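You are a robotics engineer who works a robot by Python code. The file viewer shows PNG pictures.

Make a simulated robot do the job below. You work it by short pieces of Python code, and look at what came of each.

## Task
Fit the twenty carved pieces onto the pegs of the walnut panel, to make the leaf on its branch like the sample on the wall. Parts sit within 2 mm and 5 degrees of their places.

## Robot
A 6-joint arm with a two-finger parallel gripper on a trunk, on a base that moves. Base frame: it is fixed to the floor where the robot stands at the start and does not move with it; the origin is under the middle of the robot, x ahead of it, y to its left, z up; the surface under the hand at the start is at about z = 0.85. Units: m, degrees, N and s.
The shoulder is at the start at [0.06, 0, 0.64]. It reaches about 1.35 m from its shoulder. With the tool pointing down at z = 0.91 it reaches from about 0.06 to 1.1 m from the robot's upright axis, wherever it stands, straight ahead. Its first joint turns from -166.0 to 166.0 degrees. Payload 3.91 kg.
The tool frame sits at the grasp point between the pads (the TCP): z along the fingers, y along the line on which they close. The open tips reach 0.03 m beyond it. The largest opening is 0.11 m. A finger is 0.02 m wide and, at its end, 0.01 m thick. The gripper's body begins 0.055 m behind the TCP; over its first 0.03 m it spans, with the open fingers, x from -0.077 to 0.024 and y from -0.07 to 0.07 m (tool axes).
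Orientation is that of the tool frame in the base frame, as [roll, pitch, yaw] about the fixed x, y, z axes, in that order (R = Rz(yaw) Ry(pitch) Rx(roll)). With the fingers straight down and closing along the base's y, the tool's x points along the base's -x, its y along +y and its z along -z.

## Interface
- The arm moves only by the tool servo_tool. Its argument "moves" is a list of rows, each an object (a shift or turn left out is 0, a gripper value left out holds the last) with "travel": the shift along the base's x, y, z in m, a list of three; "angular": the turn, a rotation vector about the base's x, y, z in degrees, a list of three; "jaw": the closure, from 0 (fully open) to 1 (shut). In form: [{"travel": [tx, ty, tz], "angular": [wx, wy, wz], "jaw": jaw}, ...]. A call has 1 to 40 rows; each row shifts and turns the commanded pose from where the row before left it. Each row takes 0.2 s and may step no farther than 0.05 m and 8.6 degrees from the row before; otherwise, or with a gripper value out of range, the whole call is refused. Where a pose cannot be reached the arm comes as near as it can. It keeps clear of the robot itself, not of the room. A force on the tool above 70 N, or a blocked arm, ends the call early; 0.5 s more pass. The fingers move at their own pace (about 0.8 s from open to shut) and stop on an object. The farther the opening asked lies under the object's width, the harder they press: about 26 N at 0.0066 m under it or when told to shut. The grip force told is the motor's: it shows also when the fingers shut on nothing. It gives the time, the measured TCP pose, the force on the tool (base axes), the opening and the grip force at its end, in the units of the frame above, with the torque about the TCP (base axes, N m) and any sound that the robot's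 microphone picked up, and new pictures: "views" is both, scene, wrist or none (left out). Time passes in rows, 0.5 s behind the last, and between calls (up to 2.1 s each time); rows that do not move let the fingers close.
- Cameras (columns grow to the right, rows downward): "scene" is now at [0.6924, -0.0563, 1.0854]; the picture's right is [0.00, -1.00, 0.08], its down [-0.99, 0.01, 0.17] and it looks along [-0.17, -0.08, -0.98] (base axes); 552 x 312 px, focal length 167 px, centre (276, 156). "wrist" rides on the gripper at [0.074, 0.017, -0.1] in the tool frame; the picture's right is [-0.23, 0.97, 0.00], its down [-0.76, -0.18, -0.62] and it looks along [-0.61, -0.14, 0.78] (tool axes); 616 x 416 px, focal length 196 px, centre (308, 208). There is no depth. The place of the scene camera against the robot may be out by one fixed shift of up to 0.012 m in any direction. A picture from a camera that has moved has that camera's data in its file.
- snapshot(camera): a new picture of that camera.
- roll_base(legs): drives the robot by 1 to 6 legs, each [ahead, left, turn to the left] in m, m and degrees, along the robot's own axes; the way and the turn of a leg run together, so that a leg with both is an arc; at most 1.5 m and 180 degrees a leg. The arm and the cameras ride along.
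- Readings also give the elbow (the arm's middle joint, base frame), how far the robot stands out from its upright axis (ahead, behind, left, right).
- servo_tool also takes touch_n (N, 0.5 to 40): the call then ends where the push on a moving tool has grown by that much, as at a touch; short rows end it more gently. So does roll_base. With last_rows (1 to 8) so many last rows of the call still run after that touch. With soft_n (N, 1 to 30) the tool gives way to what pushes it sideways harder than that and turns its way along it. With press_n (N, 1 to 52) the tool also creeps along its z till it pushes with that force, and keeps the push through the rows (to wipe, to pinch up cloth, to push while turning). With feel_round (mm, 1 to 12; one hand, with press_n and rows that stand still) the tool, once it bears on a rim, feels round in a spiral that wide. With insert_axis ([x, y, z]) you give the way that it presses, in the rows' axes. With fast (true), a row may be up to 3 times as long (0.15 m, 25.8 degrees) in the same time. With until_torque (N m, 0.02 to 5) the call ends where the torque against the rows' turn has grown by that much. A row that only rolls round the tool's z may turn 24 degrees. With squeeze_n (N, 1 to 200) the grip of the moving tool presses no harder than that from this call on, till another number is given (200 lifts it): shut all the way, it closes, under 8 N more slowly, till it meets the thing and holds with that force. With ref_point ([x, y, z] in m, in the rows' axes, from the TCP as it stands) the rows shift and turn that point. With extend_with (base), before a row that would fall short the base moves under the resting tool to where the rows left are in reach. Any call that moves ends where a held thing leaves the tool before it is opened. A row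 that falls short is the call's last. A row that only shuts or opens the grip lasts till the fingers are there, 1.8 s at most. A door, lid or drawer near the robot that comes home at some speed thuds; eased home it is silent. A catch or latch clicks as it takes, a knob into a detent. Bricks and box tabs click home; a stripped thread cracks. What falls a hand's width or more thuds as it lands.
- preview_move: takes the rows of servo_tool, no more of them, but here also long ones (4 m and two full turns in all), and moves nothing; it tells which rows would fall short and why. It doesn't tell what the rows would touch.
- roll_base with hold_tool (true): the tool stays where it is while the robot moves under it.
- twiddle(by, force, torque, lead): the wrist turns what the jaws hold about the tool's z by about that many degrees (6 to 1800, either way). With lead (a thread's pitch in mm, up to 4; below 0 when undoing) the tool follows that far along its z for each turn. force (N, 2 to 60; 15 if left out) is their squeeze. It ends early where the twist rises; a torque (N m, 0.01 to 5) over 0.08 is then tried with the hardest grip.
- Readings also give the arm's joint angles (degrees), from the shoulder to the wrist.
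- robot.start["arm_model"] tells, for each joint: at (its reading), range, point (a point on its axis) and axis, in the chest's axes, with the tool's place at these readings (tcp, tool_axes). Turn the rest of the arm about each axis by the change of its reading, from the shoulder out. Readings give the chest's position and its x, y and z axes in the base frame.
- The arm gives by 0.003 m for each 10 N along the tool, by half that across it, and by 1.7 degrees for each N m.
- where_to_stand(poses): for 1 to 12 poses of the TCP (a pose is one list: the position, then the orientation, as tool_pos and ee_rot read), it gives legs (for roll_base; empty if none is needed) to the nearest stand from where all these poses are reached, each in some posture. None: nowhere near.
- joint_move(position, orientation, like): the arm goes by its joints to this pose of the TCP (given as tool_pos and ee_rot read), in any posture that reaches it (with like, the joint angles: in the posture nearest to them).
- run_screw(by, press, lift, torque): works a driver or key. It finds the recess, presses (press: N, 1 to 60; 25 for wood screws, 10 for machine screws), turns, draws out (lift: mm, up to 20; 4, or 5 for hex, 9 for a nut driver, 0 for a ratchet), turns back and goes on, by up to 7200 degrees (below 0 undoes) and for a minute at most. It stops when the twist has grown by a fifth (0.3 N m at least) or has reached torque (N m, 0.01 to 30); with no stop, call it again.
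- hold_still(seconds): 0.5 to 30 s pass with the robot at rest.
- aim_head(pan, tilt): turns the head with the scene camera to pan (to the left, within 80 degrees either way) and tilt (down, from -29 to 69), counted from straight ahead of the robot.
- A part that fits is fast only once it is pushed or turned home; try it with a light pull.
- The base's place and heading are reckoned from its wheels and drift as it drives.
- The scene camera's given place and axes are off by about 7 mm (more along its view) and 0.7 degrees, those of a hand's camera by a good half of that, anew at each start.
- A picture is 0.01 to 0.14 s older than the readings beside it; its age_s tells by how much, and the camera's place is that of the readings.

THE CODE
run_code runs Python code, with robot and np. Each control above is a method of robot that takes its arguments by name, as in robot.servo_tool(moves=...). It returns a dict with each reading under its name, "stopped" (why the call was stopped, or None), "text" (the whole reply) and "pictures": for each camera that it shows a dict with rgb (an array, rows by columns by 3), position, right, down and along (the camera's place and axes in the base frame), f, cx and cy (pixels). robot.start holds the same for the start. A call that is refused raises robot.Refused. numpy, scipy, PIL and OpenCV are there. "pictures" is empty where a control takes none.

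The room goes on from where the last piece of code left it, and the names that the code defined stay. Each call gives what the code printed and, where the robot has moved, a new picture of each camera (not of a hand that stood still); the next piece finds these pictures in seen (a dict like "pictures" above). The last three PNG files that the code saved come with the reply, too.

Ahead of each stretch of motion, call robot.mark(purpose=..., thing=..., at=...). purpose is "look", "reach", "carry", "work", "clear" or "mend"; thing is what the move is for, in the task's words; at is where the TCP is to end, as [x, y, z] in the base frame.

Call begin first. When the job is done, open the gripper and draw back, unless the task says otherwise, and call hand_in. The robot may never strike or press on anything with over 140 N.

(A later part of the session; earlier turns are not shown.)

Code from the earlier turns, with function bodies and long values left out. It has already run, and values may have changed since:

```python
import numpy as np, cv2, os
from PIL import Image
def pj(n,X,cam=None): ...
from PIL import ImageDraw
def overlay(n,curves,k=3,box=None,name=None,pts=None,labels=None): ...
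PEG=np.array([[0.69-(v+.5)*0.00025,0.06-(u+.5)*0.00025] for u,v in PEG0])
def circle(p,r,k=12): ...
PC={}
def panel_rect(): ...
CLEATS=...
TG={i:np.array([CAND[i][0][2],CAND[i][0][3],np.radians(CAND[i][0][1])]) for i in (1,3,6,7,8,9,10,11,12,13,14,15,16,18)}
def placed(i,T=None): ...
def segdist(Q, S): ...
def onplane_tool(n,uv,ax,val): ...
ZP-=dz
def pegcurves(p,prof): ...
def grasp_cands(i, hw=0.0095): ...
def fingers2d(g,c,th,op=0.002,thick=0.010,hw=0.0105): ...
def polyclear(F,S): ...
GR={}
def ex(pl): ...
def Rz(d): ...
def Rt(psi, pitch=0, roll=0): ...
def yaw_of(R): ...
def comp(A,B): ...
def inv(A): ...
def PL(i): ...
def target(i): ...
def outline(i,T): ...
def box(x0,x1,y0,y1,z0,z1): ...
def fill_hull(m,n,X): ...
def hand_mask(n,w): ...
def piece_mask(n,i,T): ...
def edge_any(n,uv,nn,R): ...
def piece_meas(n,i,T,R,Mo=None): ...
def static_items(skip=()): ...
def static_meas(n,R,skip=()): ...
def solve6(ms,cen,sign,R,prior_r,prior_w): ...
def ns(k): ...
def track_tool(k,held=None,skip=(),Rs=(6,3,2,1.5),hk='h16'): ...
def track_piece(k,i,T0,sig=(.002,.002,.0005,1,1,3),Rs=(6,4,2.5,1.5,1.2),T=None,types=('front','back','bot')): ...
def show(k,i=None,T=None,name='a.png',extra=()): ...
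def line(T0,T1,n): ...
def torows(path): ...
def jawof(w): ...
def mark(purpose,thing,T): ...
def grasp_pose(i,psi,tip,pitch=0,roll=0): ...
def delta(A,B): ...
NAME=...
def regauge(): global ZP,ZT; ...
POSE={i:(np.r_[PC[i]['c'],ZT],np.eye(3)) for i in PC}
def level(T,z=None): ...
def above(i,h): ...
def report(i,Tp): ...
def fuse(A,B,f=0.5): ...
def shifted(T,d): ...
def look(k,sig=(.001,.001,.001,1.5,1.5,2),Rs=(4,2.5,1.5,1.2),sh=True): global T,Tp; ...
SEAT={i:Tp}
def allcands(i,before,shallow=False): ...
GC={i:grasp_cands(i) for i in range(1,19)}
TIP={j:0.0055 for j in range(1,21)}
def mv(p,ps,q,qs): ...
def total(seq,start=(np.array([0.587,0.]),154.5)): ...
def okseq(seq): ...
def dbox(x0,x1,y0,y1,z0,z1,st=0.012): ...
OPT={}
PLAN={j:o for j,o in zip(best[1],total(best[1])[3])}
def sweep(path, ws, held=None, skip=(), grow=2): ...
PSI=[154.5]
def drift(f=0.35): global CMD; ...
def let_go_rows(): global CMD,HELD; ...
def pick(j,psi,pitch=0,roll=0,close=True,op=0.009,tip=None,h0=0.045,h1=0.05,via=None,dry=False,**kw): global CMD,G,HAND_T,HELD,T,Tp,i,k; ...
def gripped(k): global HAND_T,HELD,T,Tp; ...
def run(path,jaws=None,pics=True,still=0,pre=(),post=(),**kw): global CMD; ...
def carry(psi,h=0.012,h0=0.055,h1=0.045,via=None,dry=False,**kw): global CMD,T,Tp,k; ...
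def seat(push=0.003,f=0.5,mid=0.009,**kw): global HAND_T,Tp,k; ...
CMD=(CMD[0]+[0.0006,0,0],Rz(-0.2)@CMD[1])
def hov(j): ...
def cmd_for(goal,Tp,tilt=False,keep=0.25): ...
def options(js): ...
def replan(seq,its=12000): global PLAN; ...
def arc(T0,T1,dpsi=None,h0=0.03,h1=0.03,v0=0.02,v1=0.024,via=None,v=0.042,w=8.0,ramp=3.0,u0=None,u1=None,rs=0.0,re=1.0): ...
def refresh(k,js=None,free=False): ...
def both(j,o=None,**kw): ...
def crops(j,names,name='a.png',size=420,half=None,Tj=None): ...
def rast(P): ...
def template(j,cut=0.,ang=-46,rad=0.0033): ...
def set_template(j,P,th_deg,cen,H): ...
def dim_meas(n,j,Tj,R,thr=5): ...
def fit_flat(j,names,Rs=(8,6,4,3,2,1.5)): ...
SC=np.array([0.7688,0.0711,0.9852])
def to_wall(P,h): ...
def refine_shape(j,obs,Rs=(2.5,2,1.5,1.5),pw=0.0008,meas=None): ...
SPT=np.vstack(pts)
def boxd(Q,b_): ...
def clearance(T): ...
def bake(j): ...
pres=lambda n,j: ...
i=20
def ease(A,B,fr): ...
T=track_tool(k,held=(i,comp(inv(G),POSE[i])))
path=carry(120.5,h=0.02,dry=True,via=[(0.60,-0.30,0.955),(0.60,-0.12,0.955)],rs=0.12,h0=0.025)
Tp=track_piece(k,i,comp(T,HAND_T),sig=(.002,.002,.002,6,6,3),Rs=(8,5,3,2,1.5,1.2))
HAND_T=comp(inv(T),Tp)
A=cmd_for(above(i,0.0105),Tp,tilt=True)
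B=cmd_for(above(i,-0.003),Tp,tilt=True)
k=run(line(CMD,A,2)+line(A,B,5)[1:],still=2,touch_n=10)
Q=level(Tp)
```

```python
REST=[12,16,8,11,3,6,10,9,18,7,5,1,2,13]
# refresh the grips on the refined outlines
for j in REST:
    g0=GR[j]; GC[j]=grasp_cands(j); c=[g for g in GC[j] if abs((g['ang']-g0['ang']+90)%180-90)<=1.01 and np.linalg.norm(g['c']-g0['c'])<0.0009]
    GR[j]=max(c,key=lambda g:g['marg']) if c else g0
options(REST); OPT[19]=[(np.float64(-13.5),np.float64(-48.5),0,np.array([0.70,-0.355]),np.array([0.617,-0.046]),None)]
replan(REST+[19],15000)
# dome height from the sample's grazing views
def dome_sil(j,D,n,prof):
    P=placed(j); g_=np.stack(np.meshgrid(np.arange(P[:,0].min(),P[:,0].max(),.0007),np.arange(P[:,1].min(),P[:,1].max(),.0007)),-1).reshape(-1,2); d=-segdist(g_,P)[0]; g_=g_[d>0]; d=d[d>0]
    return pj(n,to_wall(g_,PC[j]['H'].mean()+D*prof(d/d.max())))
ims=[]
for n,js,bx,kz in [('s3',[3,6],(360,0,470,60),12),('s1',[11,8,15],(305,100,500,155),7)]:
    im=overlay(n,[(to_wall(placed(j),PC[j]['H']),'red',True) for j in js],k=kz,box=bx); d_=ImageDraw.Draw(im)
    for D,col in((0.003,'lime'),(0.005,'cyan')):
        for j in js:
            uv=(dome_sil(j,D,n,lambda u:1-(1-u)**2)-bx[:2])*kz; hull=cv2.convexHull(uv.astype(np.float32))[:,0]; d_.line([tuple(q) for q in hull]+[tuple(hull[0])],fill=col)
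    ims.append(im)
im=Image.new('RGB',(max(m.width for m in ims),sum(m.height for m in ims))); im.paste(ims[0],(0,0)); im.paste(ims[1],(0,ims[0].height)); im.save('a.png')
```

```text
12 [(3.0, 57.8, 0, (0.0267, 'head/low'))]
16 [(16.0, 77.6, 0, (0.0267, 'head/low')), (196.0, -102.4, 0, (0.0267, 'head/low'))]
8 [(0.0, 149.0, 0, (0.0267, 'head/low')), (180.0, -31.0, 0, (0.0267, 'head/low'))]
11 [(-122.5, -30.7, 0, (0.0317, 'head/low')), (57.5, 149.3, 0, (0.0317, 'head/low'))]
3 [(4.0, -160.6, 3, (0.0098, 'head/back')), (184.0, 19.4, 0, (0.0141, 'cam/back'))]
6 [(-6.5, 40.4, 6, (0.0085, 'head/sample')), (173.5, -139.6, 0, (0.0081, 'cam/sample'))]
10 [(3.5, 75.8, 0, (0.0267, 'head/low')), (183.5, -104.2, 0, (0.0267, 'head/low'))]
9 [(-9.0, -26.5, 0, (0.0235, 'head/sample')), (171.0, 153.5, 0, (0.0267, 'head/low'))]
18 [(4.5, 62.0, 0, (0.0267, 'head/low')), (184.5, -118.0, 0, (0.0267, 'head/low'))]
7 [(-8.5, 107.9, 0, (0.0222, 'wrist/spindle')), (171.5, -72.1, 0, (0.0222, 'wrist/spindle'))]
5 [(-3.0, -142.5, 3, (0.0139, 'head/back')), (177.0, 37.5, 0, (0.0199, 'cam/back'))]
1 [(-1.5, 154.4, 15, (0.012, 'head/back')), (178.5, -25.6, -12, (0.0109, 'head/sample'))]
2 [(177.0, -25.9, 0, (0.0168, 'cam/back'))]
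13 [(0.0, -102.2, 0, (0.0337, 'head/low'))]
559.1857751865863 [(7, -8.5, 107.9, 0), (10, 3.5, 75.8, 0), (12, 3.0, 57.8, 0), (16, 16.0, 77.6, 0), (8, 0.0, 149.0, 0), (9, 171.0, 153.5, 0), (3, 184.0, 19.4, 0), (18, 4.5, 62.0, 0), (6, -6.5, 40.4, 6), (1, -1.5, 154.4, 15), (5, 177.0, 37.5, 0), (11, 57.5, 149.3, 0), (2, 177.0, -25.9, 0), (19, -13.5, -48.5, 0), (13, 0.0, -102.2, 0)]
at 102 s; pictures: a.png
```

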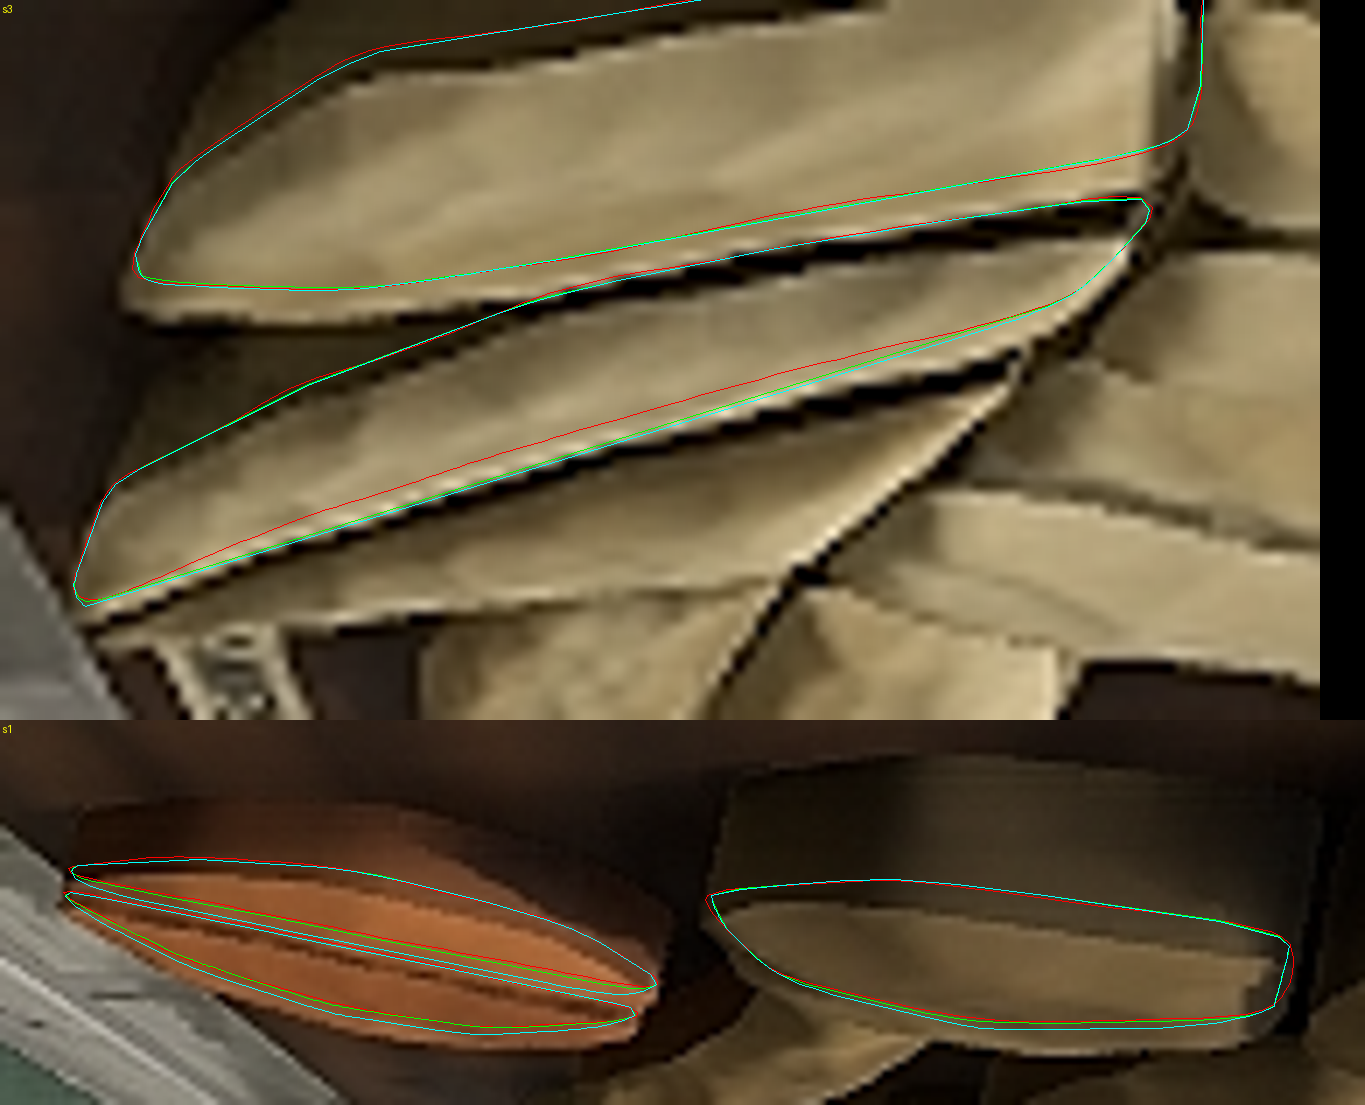

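```python
SC[0]-=0.0025; SPT[:,0]-=0.0025
both(7)
```

```text
sweep {'finger': (0.0055, 21), 'piece': (1,)} rows 22 (0.0222, 'wrist/spindle')
== t 109.3 rows 25 pic 40 (0.0222, 'wrist/spindle') F [-0.1  0.2  1. ] M [-0.   -0.01 -0.04] w 0.0337 26.0 J6 49.2 out 0.109 yaw 147.0 []
tool [580.07 475.98 884.96] -read [-0.2   0.17 -0.84] [ 0.06 -0.05  0.13] sd [0.05 0.03 0.06] n 899 mad 0.19
   arm err [-0.65  0.56 -0.39] [-0.21  0.19  0.03] width 0.0337 0.0332
piece 7 -expected [-0.04  0.34  0.06] [0.44 0.02 2.88] sd [0.07 0.07 0.05] [0.34 0.14 0.11] n 197 mad 0.22
piece 7 -expected [-0.04  0.28  0.05] [0.07 0.08 2.89] sd [0.07 0.05 0.05] [0.17 0.11 0.11] n 194 mad 0.25
   tips over its bottom 5.07
sweep {'finger': (0.0053, 0), 'piece': (0.0107, 1)} rows 24 (0.0218, 'wrist/spindle')
== t 115.3 rows 25 pic 41 (0.0218, 'wrist/spindle') F [ 0.5 -0.3 -0.7] M [0.01 0.   0.03] w 0.0337 26.1 J6 -138.6 out 0.060 yaw -99.7 []
tool [ 507.54 -275.86  915.58] -read [-0.55 -0.35 -0.02] [-0.   -0.04 -0.06] sd [0.04 0.05 0.05] n 346 mad 0.11
   arm err [ 0.21 -0.12 -0.11] [ 0.14  0.09 -0.42]
piece 7 -expected [-0.09  0.07  0.05] [-0.09  0.16  0.09] sd [0.06 0.07 0.05] [0.13 0.32 0.11] n 208 mad 0.19
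   piece-target [-0.03  0.03 12.4 ] [ 0.05  0.25 -0.33] holes-pegs [[-0.13, -0.0, 12.36], [0.07, 0.09, 12.46]]
   piece-target [ 0.06 -0.04 12.35] [ 0.14  0.09 -0.42] holes-pegs [[-0.07, -0.08, 12.3], [0.18, 0.04, 12.41]]
   set pieces
     4:[0.2, 0.58, -0.3] [-0.0, -0.0, 0.4] sd0.22 mad0.24
at 115 s; pictures: scene, wrist, b.png, a.png
```

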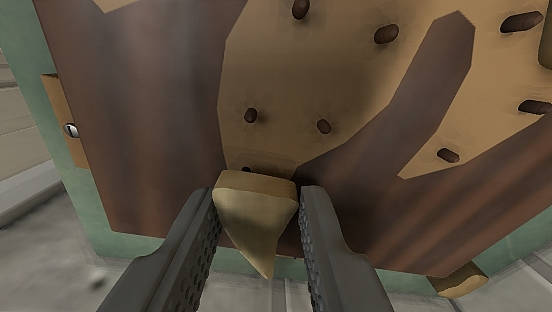

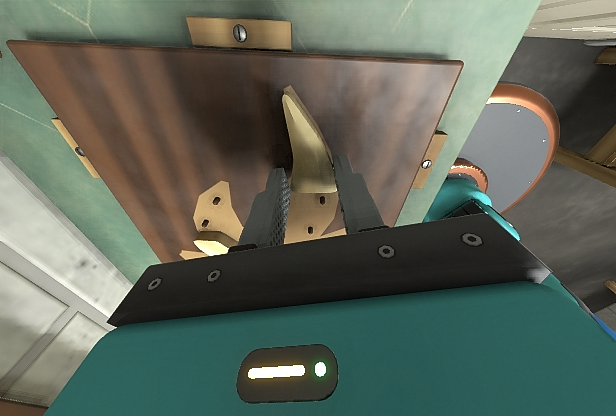

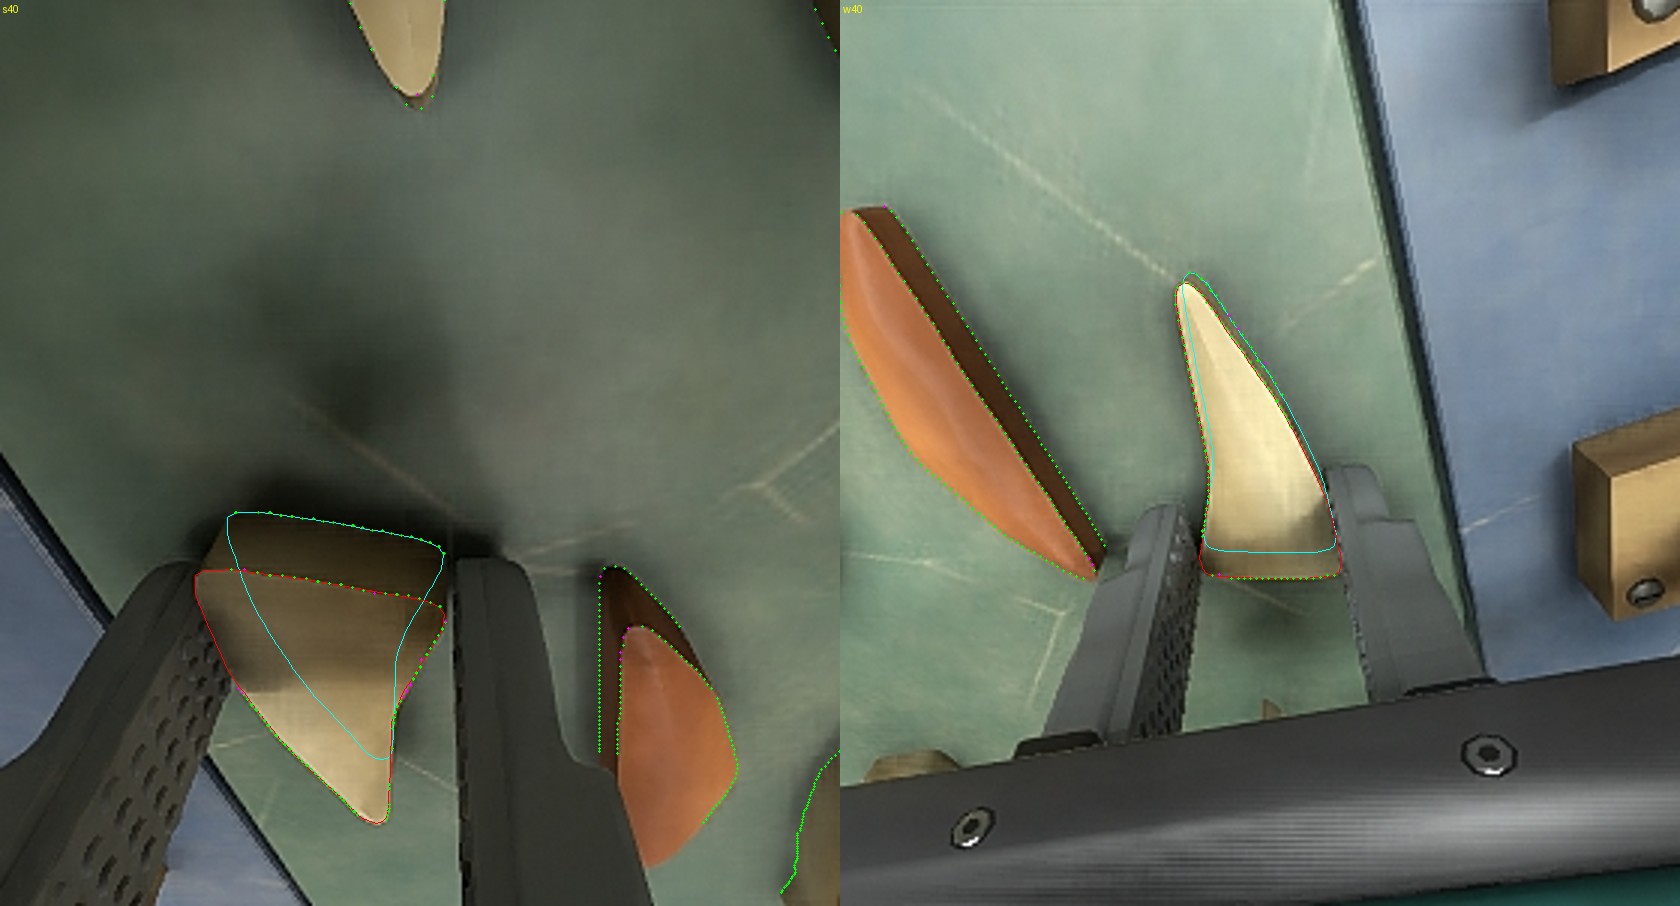

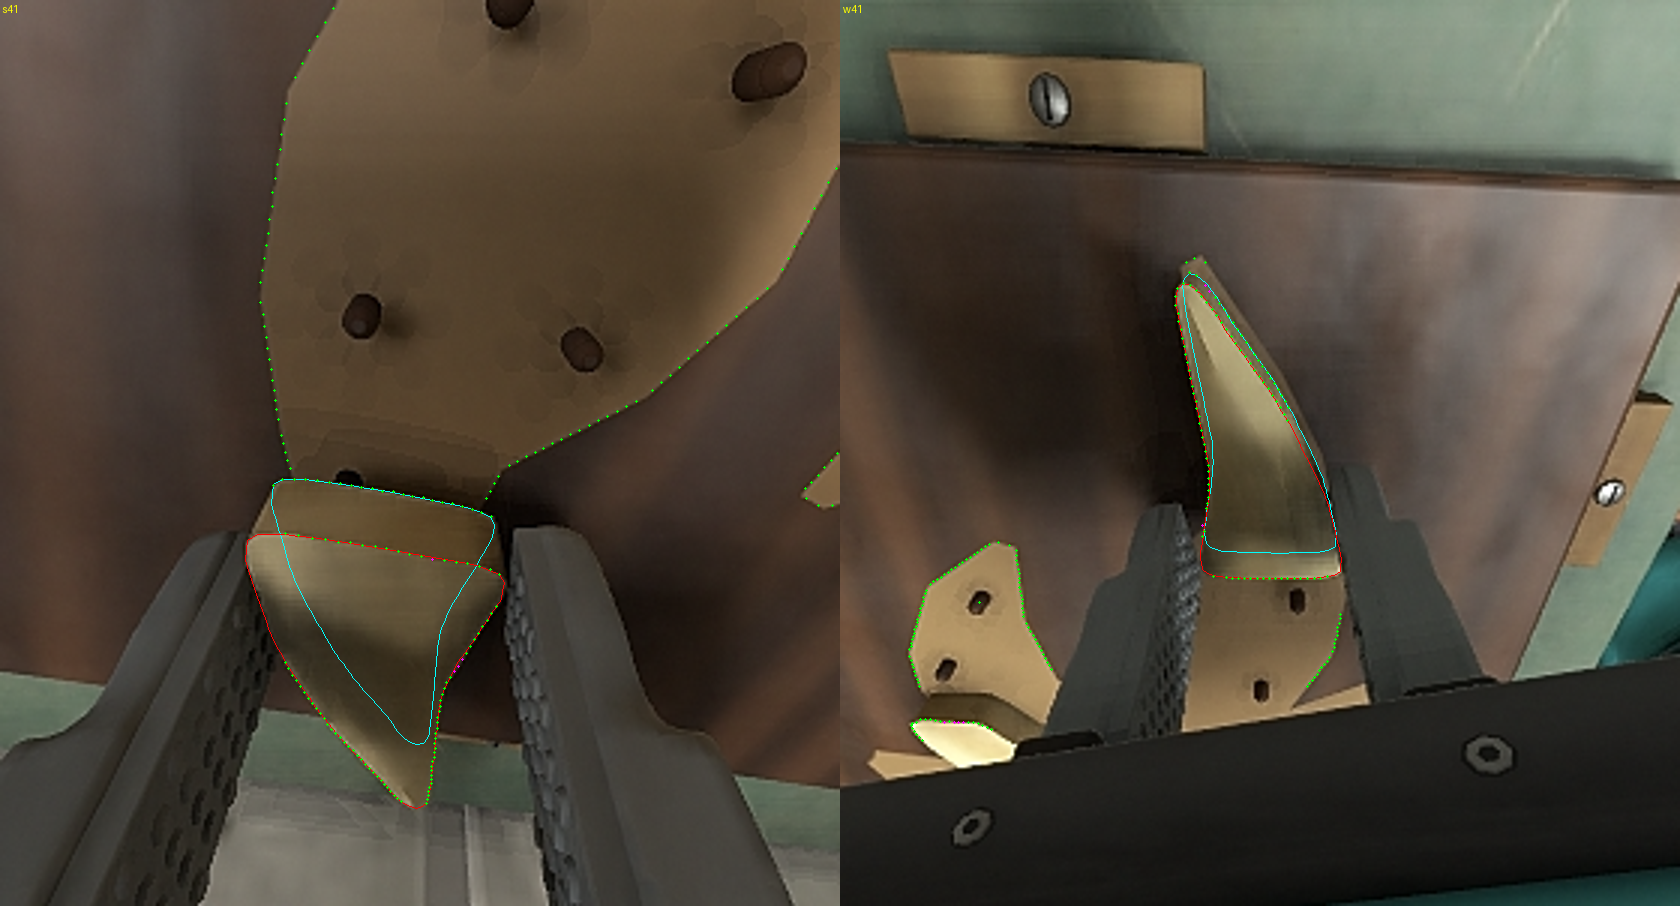

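```python
import inspect,os
seat()
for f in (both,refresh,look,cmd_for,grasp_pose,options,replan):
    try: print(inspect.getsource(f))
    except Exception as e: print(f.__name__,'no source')
```

```text
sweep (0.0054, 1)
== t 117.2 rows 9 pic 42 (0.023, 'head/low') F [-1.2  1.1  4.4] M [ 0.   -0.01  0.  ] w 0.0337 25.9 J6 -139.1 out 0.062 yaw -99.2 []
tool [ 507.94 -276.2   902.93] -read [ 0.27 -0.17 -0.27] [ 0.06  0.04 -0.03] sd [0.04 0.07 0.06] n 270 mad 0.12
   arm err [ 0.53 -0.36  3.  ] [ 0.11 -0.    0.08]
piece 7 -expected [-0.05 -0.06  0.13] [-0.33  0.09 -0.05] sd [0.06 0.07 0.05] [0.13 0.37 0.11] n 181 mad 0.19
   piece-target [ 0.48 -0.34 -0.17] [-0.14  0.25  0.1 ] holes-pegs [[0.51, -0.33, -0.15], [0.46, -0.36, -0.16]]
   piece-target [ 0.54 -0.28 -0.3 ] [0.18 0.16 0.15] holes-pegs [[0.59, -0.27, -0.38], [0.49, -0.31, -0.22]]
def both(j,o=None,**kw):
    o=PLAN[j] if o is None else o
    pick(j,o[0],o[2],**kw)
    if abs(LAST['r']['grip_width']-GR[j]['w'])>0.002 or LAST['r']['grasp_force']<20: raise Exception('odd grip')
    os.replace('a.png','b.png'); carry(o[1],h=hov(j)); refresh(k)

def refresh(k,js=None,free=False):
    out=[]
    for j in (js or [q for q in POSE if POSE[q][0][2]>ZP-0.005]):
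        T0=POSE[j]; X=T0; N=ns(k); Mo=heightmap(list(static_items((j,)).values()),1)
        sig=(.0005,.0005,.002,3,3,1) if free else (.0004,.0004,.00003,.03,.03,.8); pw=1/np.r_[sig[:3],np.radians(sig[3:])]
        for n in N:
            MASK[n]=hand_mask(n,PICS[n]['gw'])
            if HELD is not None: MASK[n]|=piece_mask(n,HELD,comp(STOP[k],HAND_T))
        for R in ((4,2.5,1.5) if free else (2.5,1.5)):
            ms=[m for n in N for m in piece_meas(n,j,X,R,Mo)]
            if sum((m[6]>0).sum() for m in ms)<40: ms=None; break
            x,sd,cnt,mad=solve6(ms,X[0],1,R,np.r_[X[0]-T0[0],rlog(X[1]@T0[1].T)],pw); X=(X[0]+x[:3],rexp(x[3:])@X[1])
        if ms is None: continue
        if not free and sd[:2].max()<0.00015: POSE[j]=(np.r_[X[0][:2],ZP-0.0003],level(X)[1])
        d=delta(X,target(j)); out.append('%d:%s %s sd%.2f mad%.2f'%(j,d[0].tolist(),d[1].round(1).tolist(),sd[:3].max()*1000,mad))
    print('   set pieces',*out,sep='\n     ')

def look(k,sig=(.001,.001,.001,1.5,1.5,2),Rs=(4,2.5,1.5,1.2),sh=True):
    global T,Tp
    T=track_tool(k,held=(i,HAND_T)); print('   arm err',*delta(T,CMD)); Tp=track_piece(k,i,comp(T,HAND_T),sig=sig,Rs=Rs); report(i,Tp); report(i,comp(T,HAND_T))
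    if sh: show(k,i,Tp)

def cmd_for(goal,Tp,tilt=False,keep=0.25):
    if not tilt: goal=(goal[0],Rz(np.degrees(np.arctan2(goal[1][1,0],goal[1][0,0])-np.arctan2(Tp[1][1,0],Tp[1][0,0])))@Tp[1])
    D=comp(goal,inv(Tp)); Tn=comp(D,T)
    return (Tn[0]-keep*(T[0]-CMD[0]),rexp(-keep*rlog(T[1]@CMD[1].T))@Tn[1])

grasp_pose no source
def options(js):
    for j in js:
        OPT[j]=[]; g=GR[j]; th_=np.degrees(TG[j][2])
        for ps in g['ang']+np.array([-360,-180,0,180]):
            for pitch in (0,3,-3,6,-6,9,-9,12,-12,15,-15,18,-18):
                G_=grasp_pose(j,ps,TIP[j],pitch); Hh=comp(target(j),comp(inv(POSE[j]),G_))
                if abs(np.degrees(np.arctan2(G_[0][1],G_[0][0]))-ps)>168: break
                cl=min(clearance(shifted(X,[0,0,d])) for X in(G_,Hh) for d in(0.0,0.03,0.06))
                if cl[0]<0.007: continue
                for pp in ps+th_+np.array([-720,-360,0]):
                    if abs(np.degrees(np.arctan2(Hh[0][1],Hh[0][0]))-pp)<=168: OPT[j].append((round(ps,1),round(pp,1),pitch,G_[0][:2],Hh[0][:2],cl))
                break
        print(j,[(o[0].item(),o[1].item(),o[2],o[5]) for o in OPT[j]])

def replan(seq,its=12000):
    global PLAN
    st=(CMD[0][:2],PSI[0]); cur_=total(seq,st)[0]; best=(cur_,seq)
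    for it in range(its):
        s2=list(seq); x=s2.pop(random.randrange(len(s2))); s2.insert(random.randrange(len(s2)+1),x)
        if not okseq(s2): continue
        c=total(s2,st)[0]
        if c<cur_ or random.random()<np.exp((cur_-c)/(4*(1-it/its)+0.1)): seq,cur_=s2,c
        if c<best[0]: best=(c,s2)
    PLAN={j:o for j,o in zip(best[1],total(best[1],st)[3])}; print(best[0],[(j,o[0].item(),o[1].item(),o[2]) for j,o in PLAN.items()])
at 117 s; pictures: scene, wrist, a.png
```

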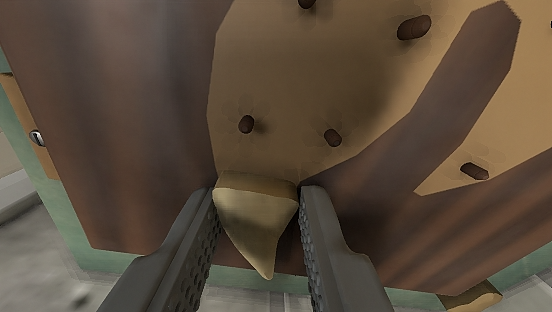

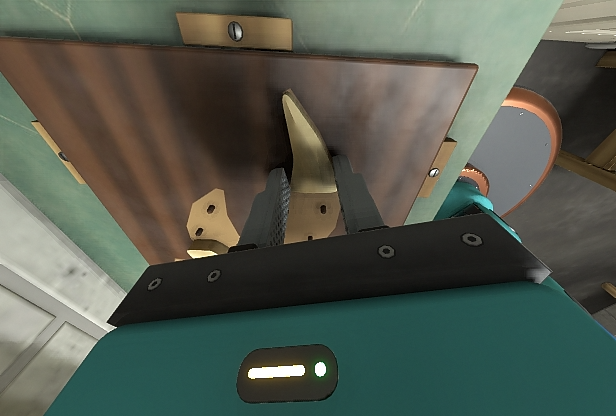

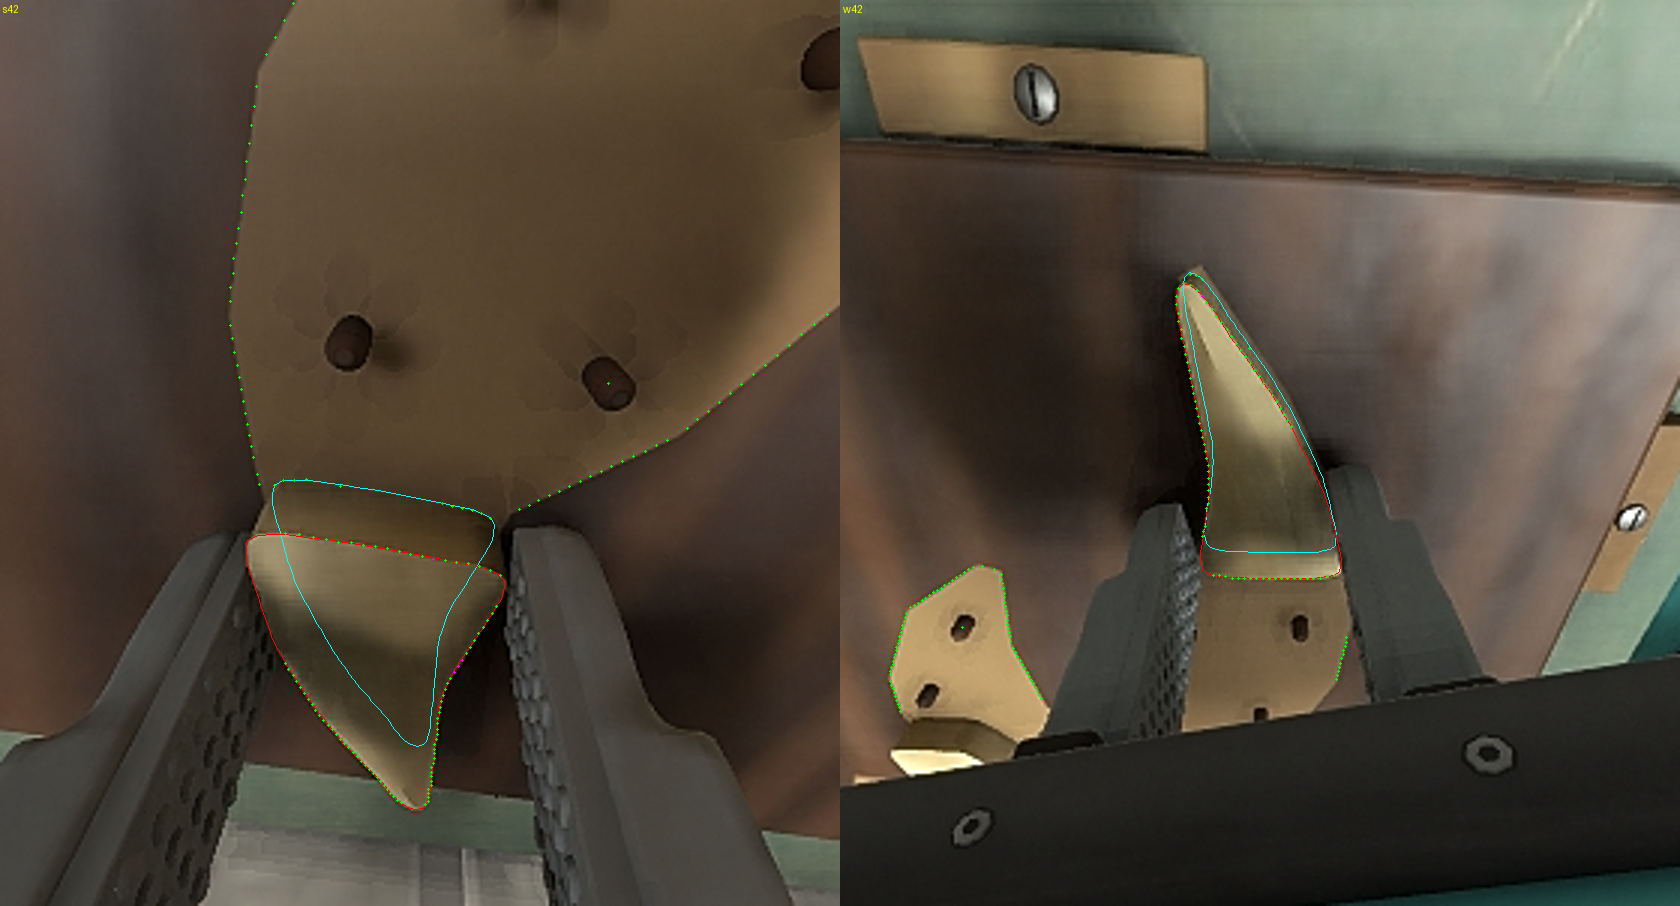

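```python
from PIL import Image,ImageDraw
def drawmap(name='map.png',S=2400,a0=0.40,a1=0.80,b0=-0.43,b1=0.22,js=None):
    W=int((b1-b0)*S); H=int((a1-a0)*S); im=Image.new('RGB',(W,H),'white'); d=ImageDraw.Draw(im)
    f=lambda P:[((b1-p[1])*S,(a1-p[0])*S) for p in P]
    d.polygon(f(panel_rect()),outline='brown')
    for C in CLEATS: d.polygon(f(C),outline='orange')
    for j in PC:
        if j not in TG: continue
        O=outline(j,target(j)); st=j in SEAT
        d.polygon(f(O),outline='green',fill=(200,255,200) if st else None); d.text(f([O.mean(0)])[0],'%d h%.0f'%(j,PC[j]['H'].max()*1000),fill='black')
        if not st and j in POSE:
            O=outline(j,POSE[j]); d.polygon(f(O),outline='blue'); d.text(f([O.mean(0)])[0],str(j),fill='blue')
            o=PLAN[j]; G_=grasp_pose(j,o[0],TIP[j],o[2]); Hh=comp(target(j),comp(inv(POSE[j]),G_)); w=GR[j]['w']/2
            for X in (G_,Hh):
                for sg in(1,-1):
                    F=np.array([[-.01,sg*w,.03],[.01,sg*w,.03],[.01,sg*(w+.0095),.03],[-.01,sg*(w+.0095),.03]])@X[1].T+X[0]
                    d.polygon(f(F),outline='red'); 
                    if X is Hh: d.text(f([F.mean(0)])[0],str(j),fill='red')
    for p in PEG: d.polygon(f(circle(p,0.0025)),fill='black')
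    im.save(name)
allP=np.vstack([outline(j,POSE[j]) for j in POSE]); print(allP.min(0),allP.max(0))
drawmap(S=1700,a0=0.38,a1=0.80,b0=-0.43,b1=0.55); drawmap('map2.png',S=4200,a0=0.44,a1=0.76,b0=-0.36,b1=0.02)
print({j:(o[0].item(),o[1].item(),o[2]) for j,o in PLAN.items()}); print(TIP); print({j:round(GR[j]['w'],4) for j in GR}); print(NAME)
```

```text
[ 0.39733965 -0.38178605] [0.75715352 0.46774901]
{7: (-8.5, 107.9, 0), 10: (3.5, 75.8, 0), 12: (3.0, 57.8, 0), 16: (16.0, 77.6, 0), 8: (0.0, 149.0, 0), 9: (171.0, 153.5, 0), 3: (184.0, 19.4, 0), 18: (4.5, 62.0, 0), 6: (-6.5, 40.4, 6), 1: (-1.5, 154.4, 15), 5: (177.0, 37.5, 0), 11: (57.5, 149.3, 0), 2: (177.0, -25.9, 0), 19: (-13.5, -48.5, 0), 13: (0.0, -102.2, 0)}
{1: 0.0125, 2: 0.0125, 3: 0.0088, 4: 0.0055, 5: 0.0125, 6: 0.0092, 7: 0.0055, 8: 0.0055, 9: 0.0055, 10: 0.0055, 11: 0.0105, 12: 0.0055, 13: 0.0125, 14: 0.0055, 15: 0.0098, 16: 0.0055, 17: 0.0055, 18: 0.0055, 19: 0.0055, 20: 0.008}
{17: np.float64(0.0399), 15: np.float64(0.0321), 16: np.float64(0.0221), 12: np.float64(0.0201), 14: np.float64(0.0219), 8: np.float64(0.0213), 11: np.float64(0.0269), 3: np.float64(0.0361), 6: np.float64(0.0236), 10: np.float64(0.0332), 4: np.float64(0.0267), 9: np.float64(0.0247), 18: np.float64(0.0425), 5: np.float64(0.0276), 1: np.float64(0.0248), 2: np.float64(0.0302), 13: np.float64(0.0324), 7: np.float64(0.0332), 19: np.float64(0.0206), 20: np.float64(0.0217)}
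{17: 'fork piece of the branch', 15: 'butt piece of the branch', 16: 'leaf stalk piece', 12: 'lower twig piece', 14: 'upper left branch piece', 19: 'short branch piece', 20: 'branch end piece', 8: 'left half of the bud', 11: 'right half of the bud', 1: 'leaf piece 1', 2: 'leaf piece 2', 3: 'leaf piece 3', 4: 'leaf piece 4', 5: 'leaf piece 5', 6: 'leaf piece 6', 7: 'leaf piece 7', 9: 'leaf piece 9', 10: 'leaf piece 10', 13: 'leaf piece 13', 18: 'leaf piece 18'}
at 117 s; pictures: map.png, map2.png
```

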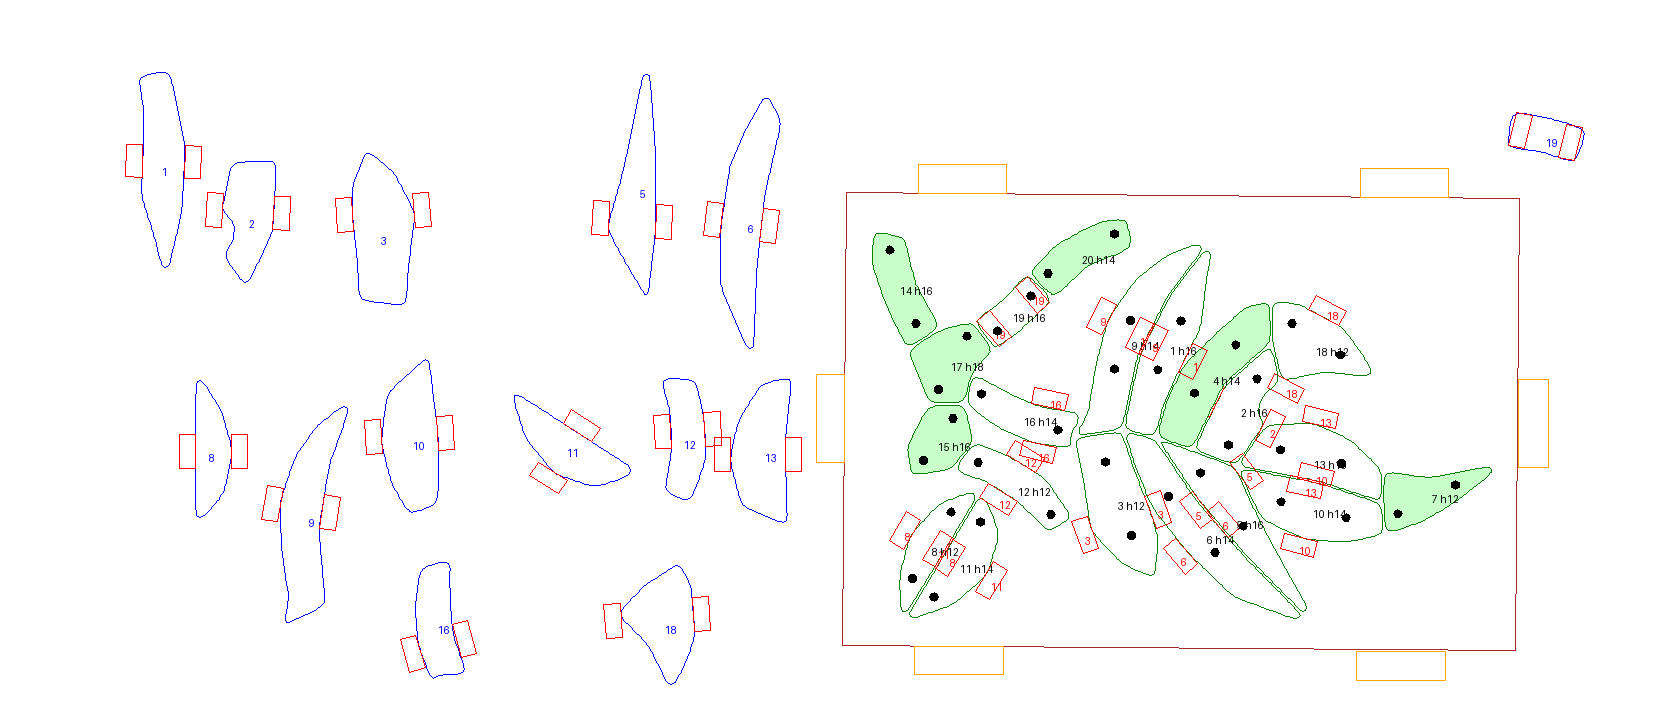

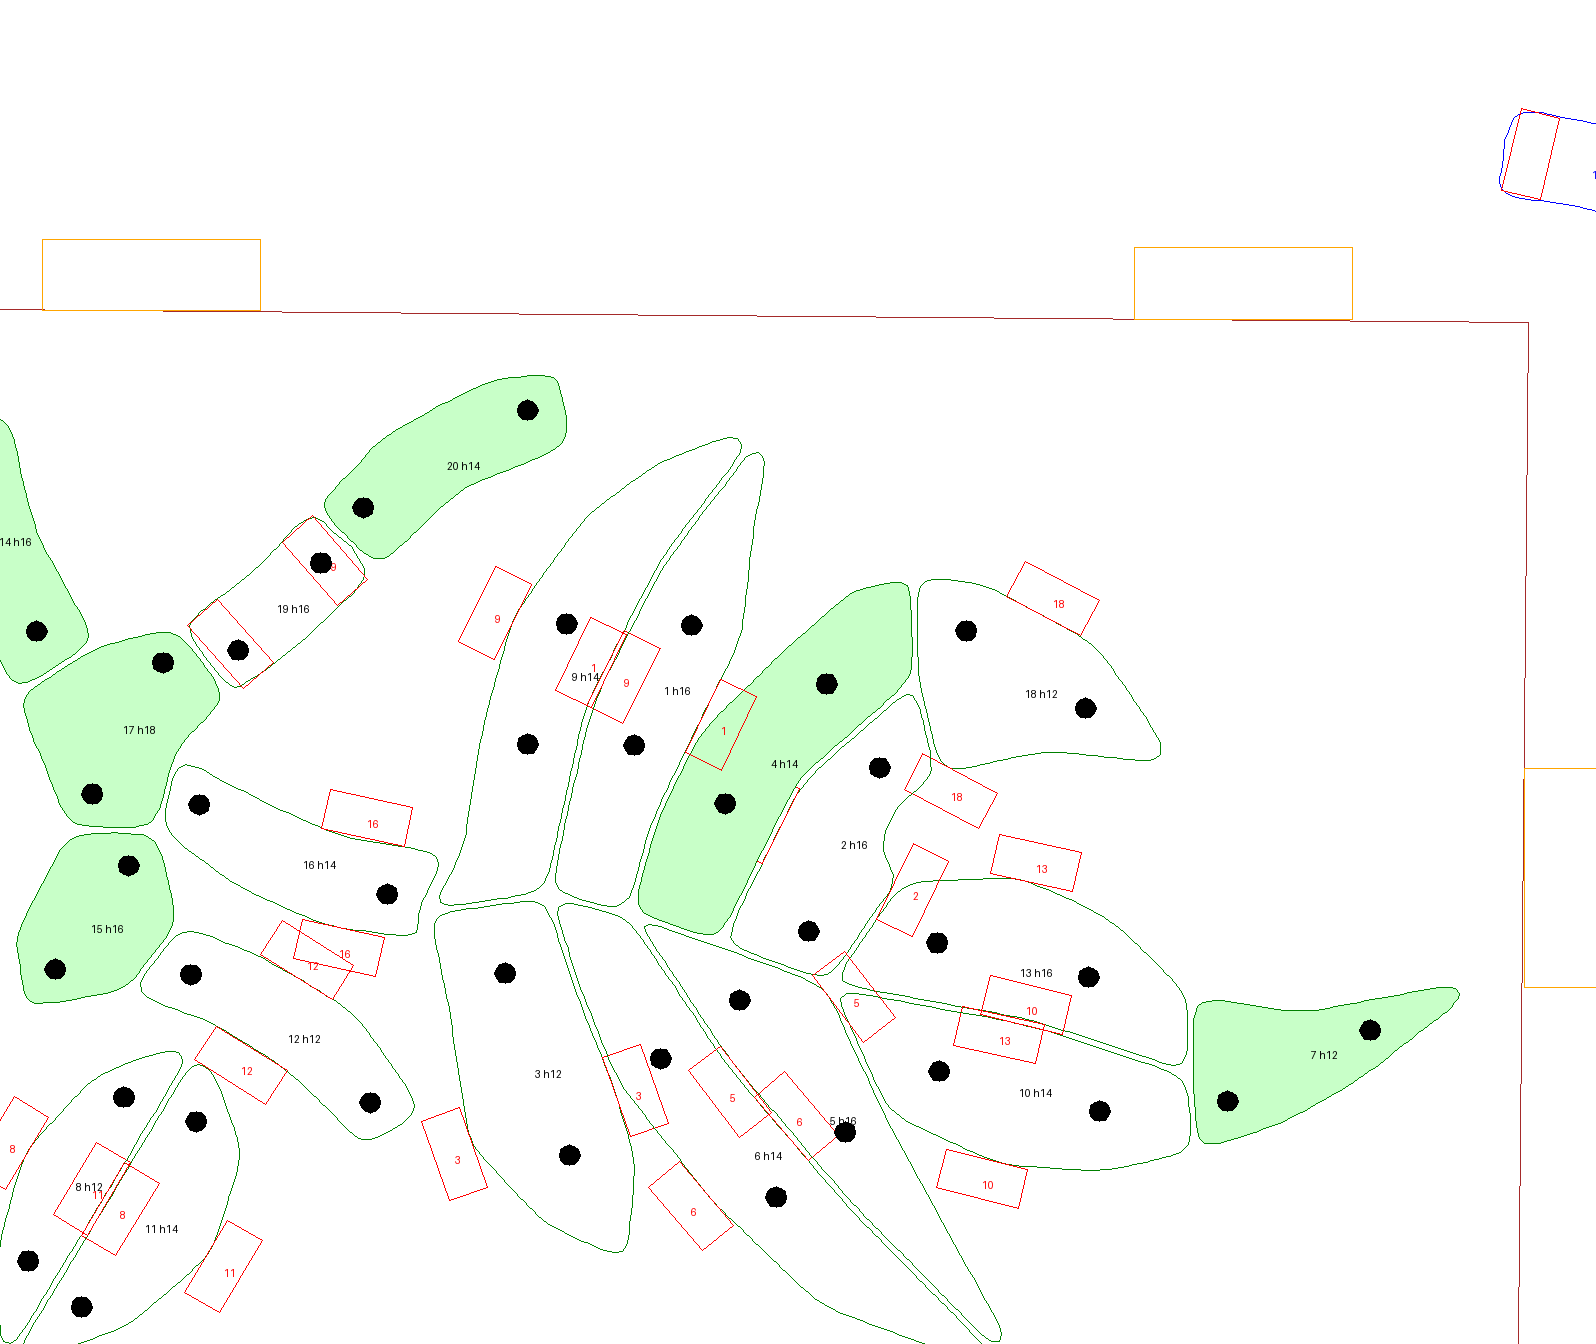

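```python
both(10)
```

```text
sweep {'finger': (0.0055, 19), 'piece': (1,)} rows 20 (0.0263, 'head/low')
== t 123.7 rows 23 pic 43 (0.0263, 'head/low') F [ 0.1 -0.  -0.1] M [ 0.01 -0.02 -0.03] w 0.0324 25.8 J6 26.2 out 0.111 yaw 159.3 []
tool [544.49 308.68 885.27] -read [-0.48  0.74  0.67] [-0.03  0.09 -0.05] sd [0.03 0.03 0.02] n 1191 mad 0.19
   arm err [ 0.23 -0.38 -0.08] [0.27 0.01 0.15] width 0.0324 0.0332
piece 10 -expected [ 0.51 -0.45 -0.06] [0.02 0.03 0.07] sd [0.06 0.08 0.07] [0.39 0.13 0.08] n 183 mad 0.14
piece 10 -expected [ 0.51 -0.46 -0.03] [-0.01  0.01  0.08] sd [0.06 0.05 0.05] [0.18 0.11 0.08] n 184 mad 0.14
   tips over its bottom 5.46
sweep {'finger': (0.0054, 0), 'piece': (0.0101, 1)} rows 19 (0.0274, 'head/low')
== t 128.7 rows 20 pic 44 (0.0274, 'head/low') F [-0.3  0.5 -0.1] M [-0.02  0.    0.  ] w 0.0324 25.3 J6 -104.4 out 0.094 yaw -128.9 []
tool [ 499.21 -219.4   920.86] -read [ 0.69 -0.82 -0.74] [0.03 0.04 0.05] sd [0.04 0.04 0.03] n 558 mad 0.13
   arm err [-0.64 -0.04  1.11] [ 0.04  0.16 -0.35]
piece 10 -expected [0.01 0.14 0.02] [ 0.01  0.08 -0.02] sd [0.07 0.06 0.07] [0.16 0.32 0.06] n 201 mad 0.18
   piece-target [-0.75  0.12 17.31] [ 0.05  0.24 -0.37] holes-pegs [[-0.87, 0.16, 17.31], [-0.63, 0.09, 17.3]]
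   piece-target [-0.76 -0.02 17.28] [ 0.04  0.16 -0.35] holes-pegs [[-0.88, 0.01, 17.28], [-0.64, -0.04, 17.29]]
   set pieces
     4:[0.18, 0.35, -0.3] [-0.0, -0.0, 0.2] sd0.08 mad0.29
     7:[0.55, -0.21, -0.3] [-0.0, 0.0, -0.1] sd0.06 mad0.14
at 129 s; pictures: scene, wrist, b.png, a.png
```

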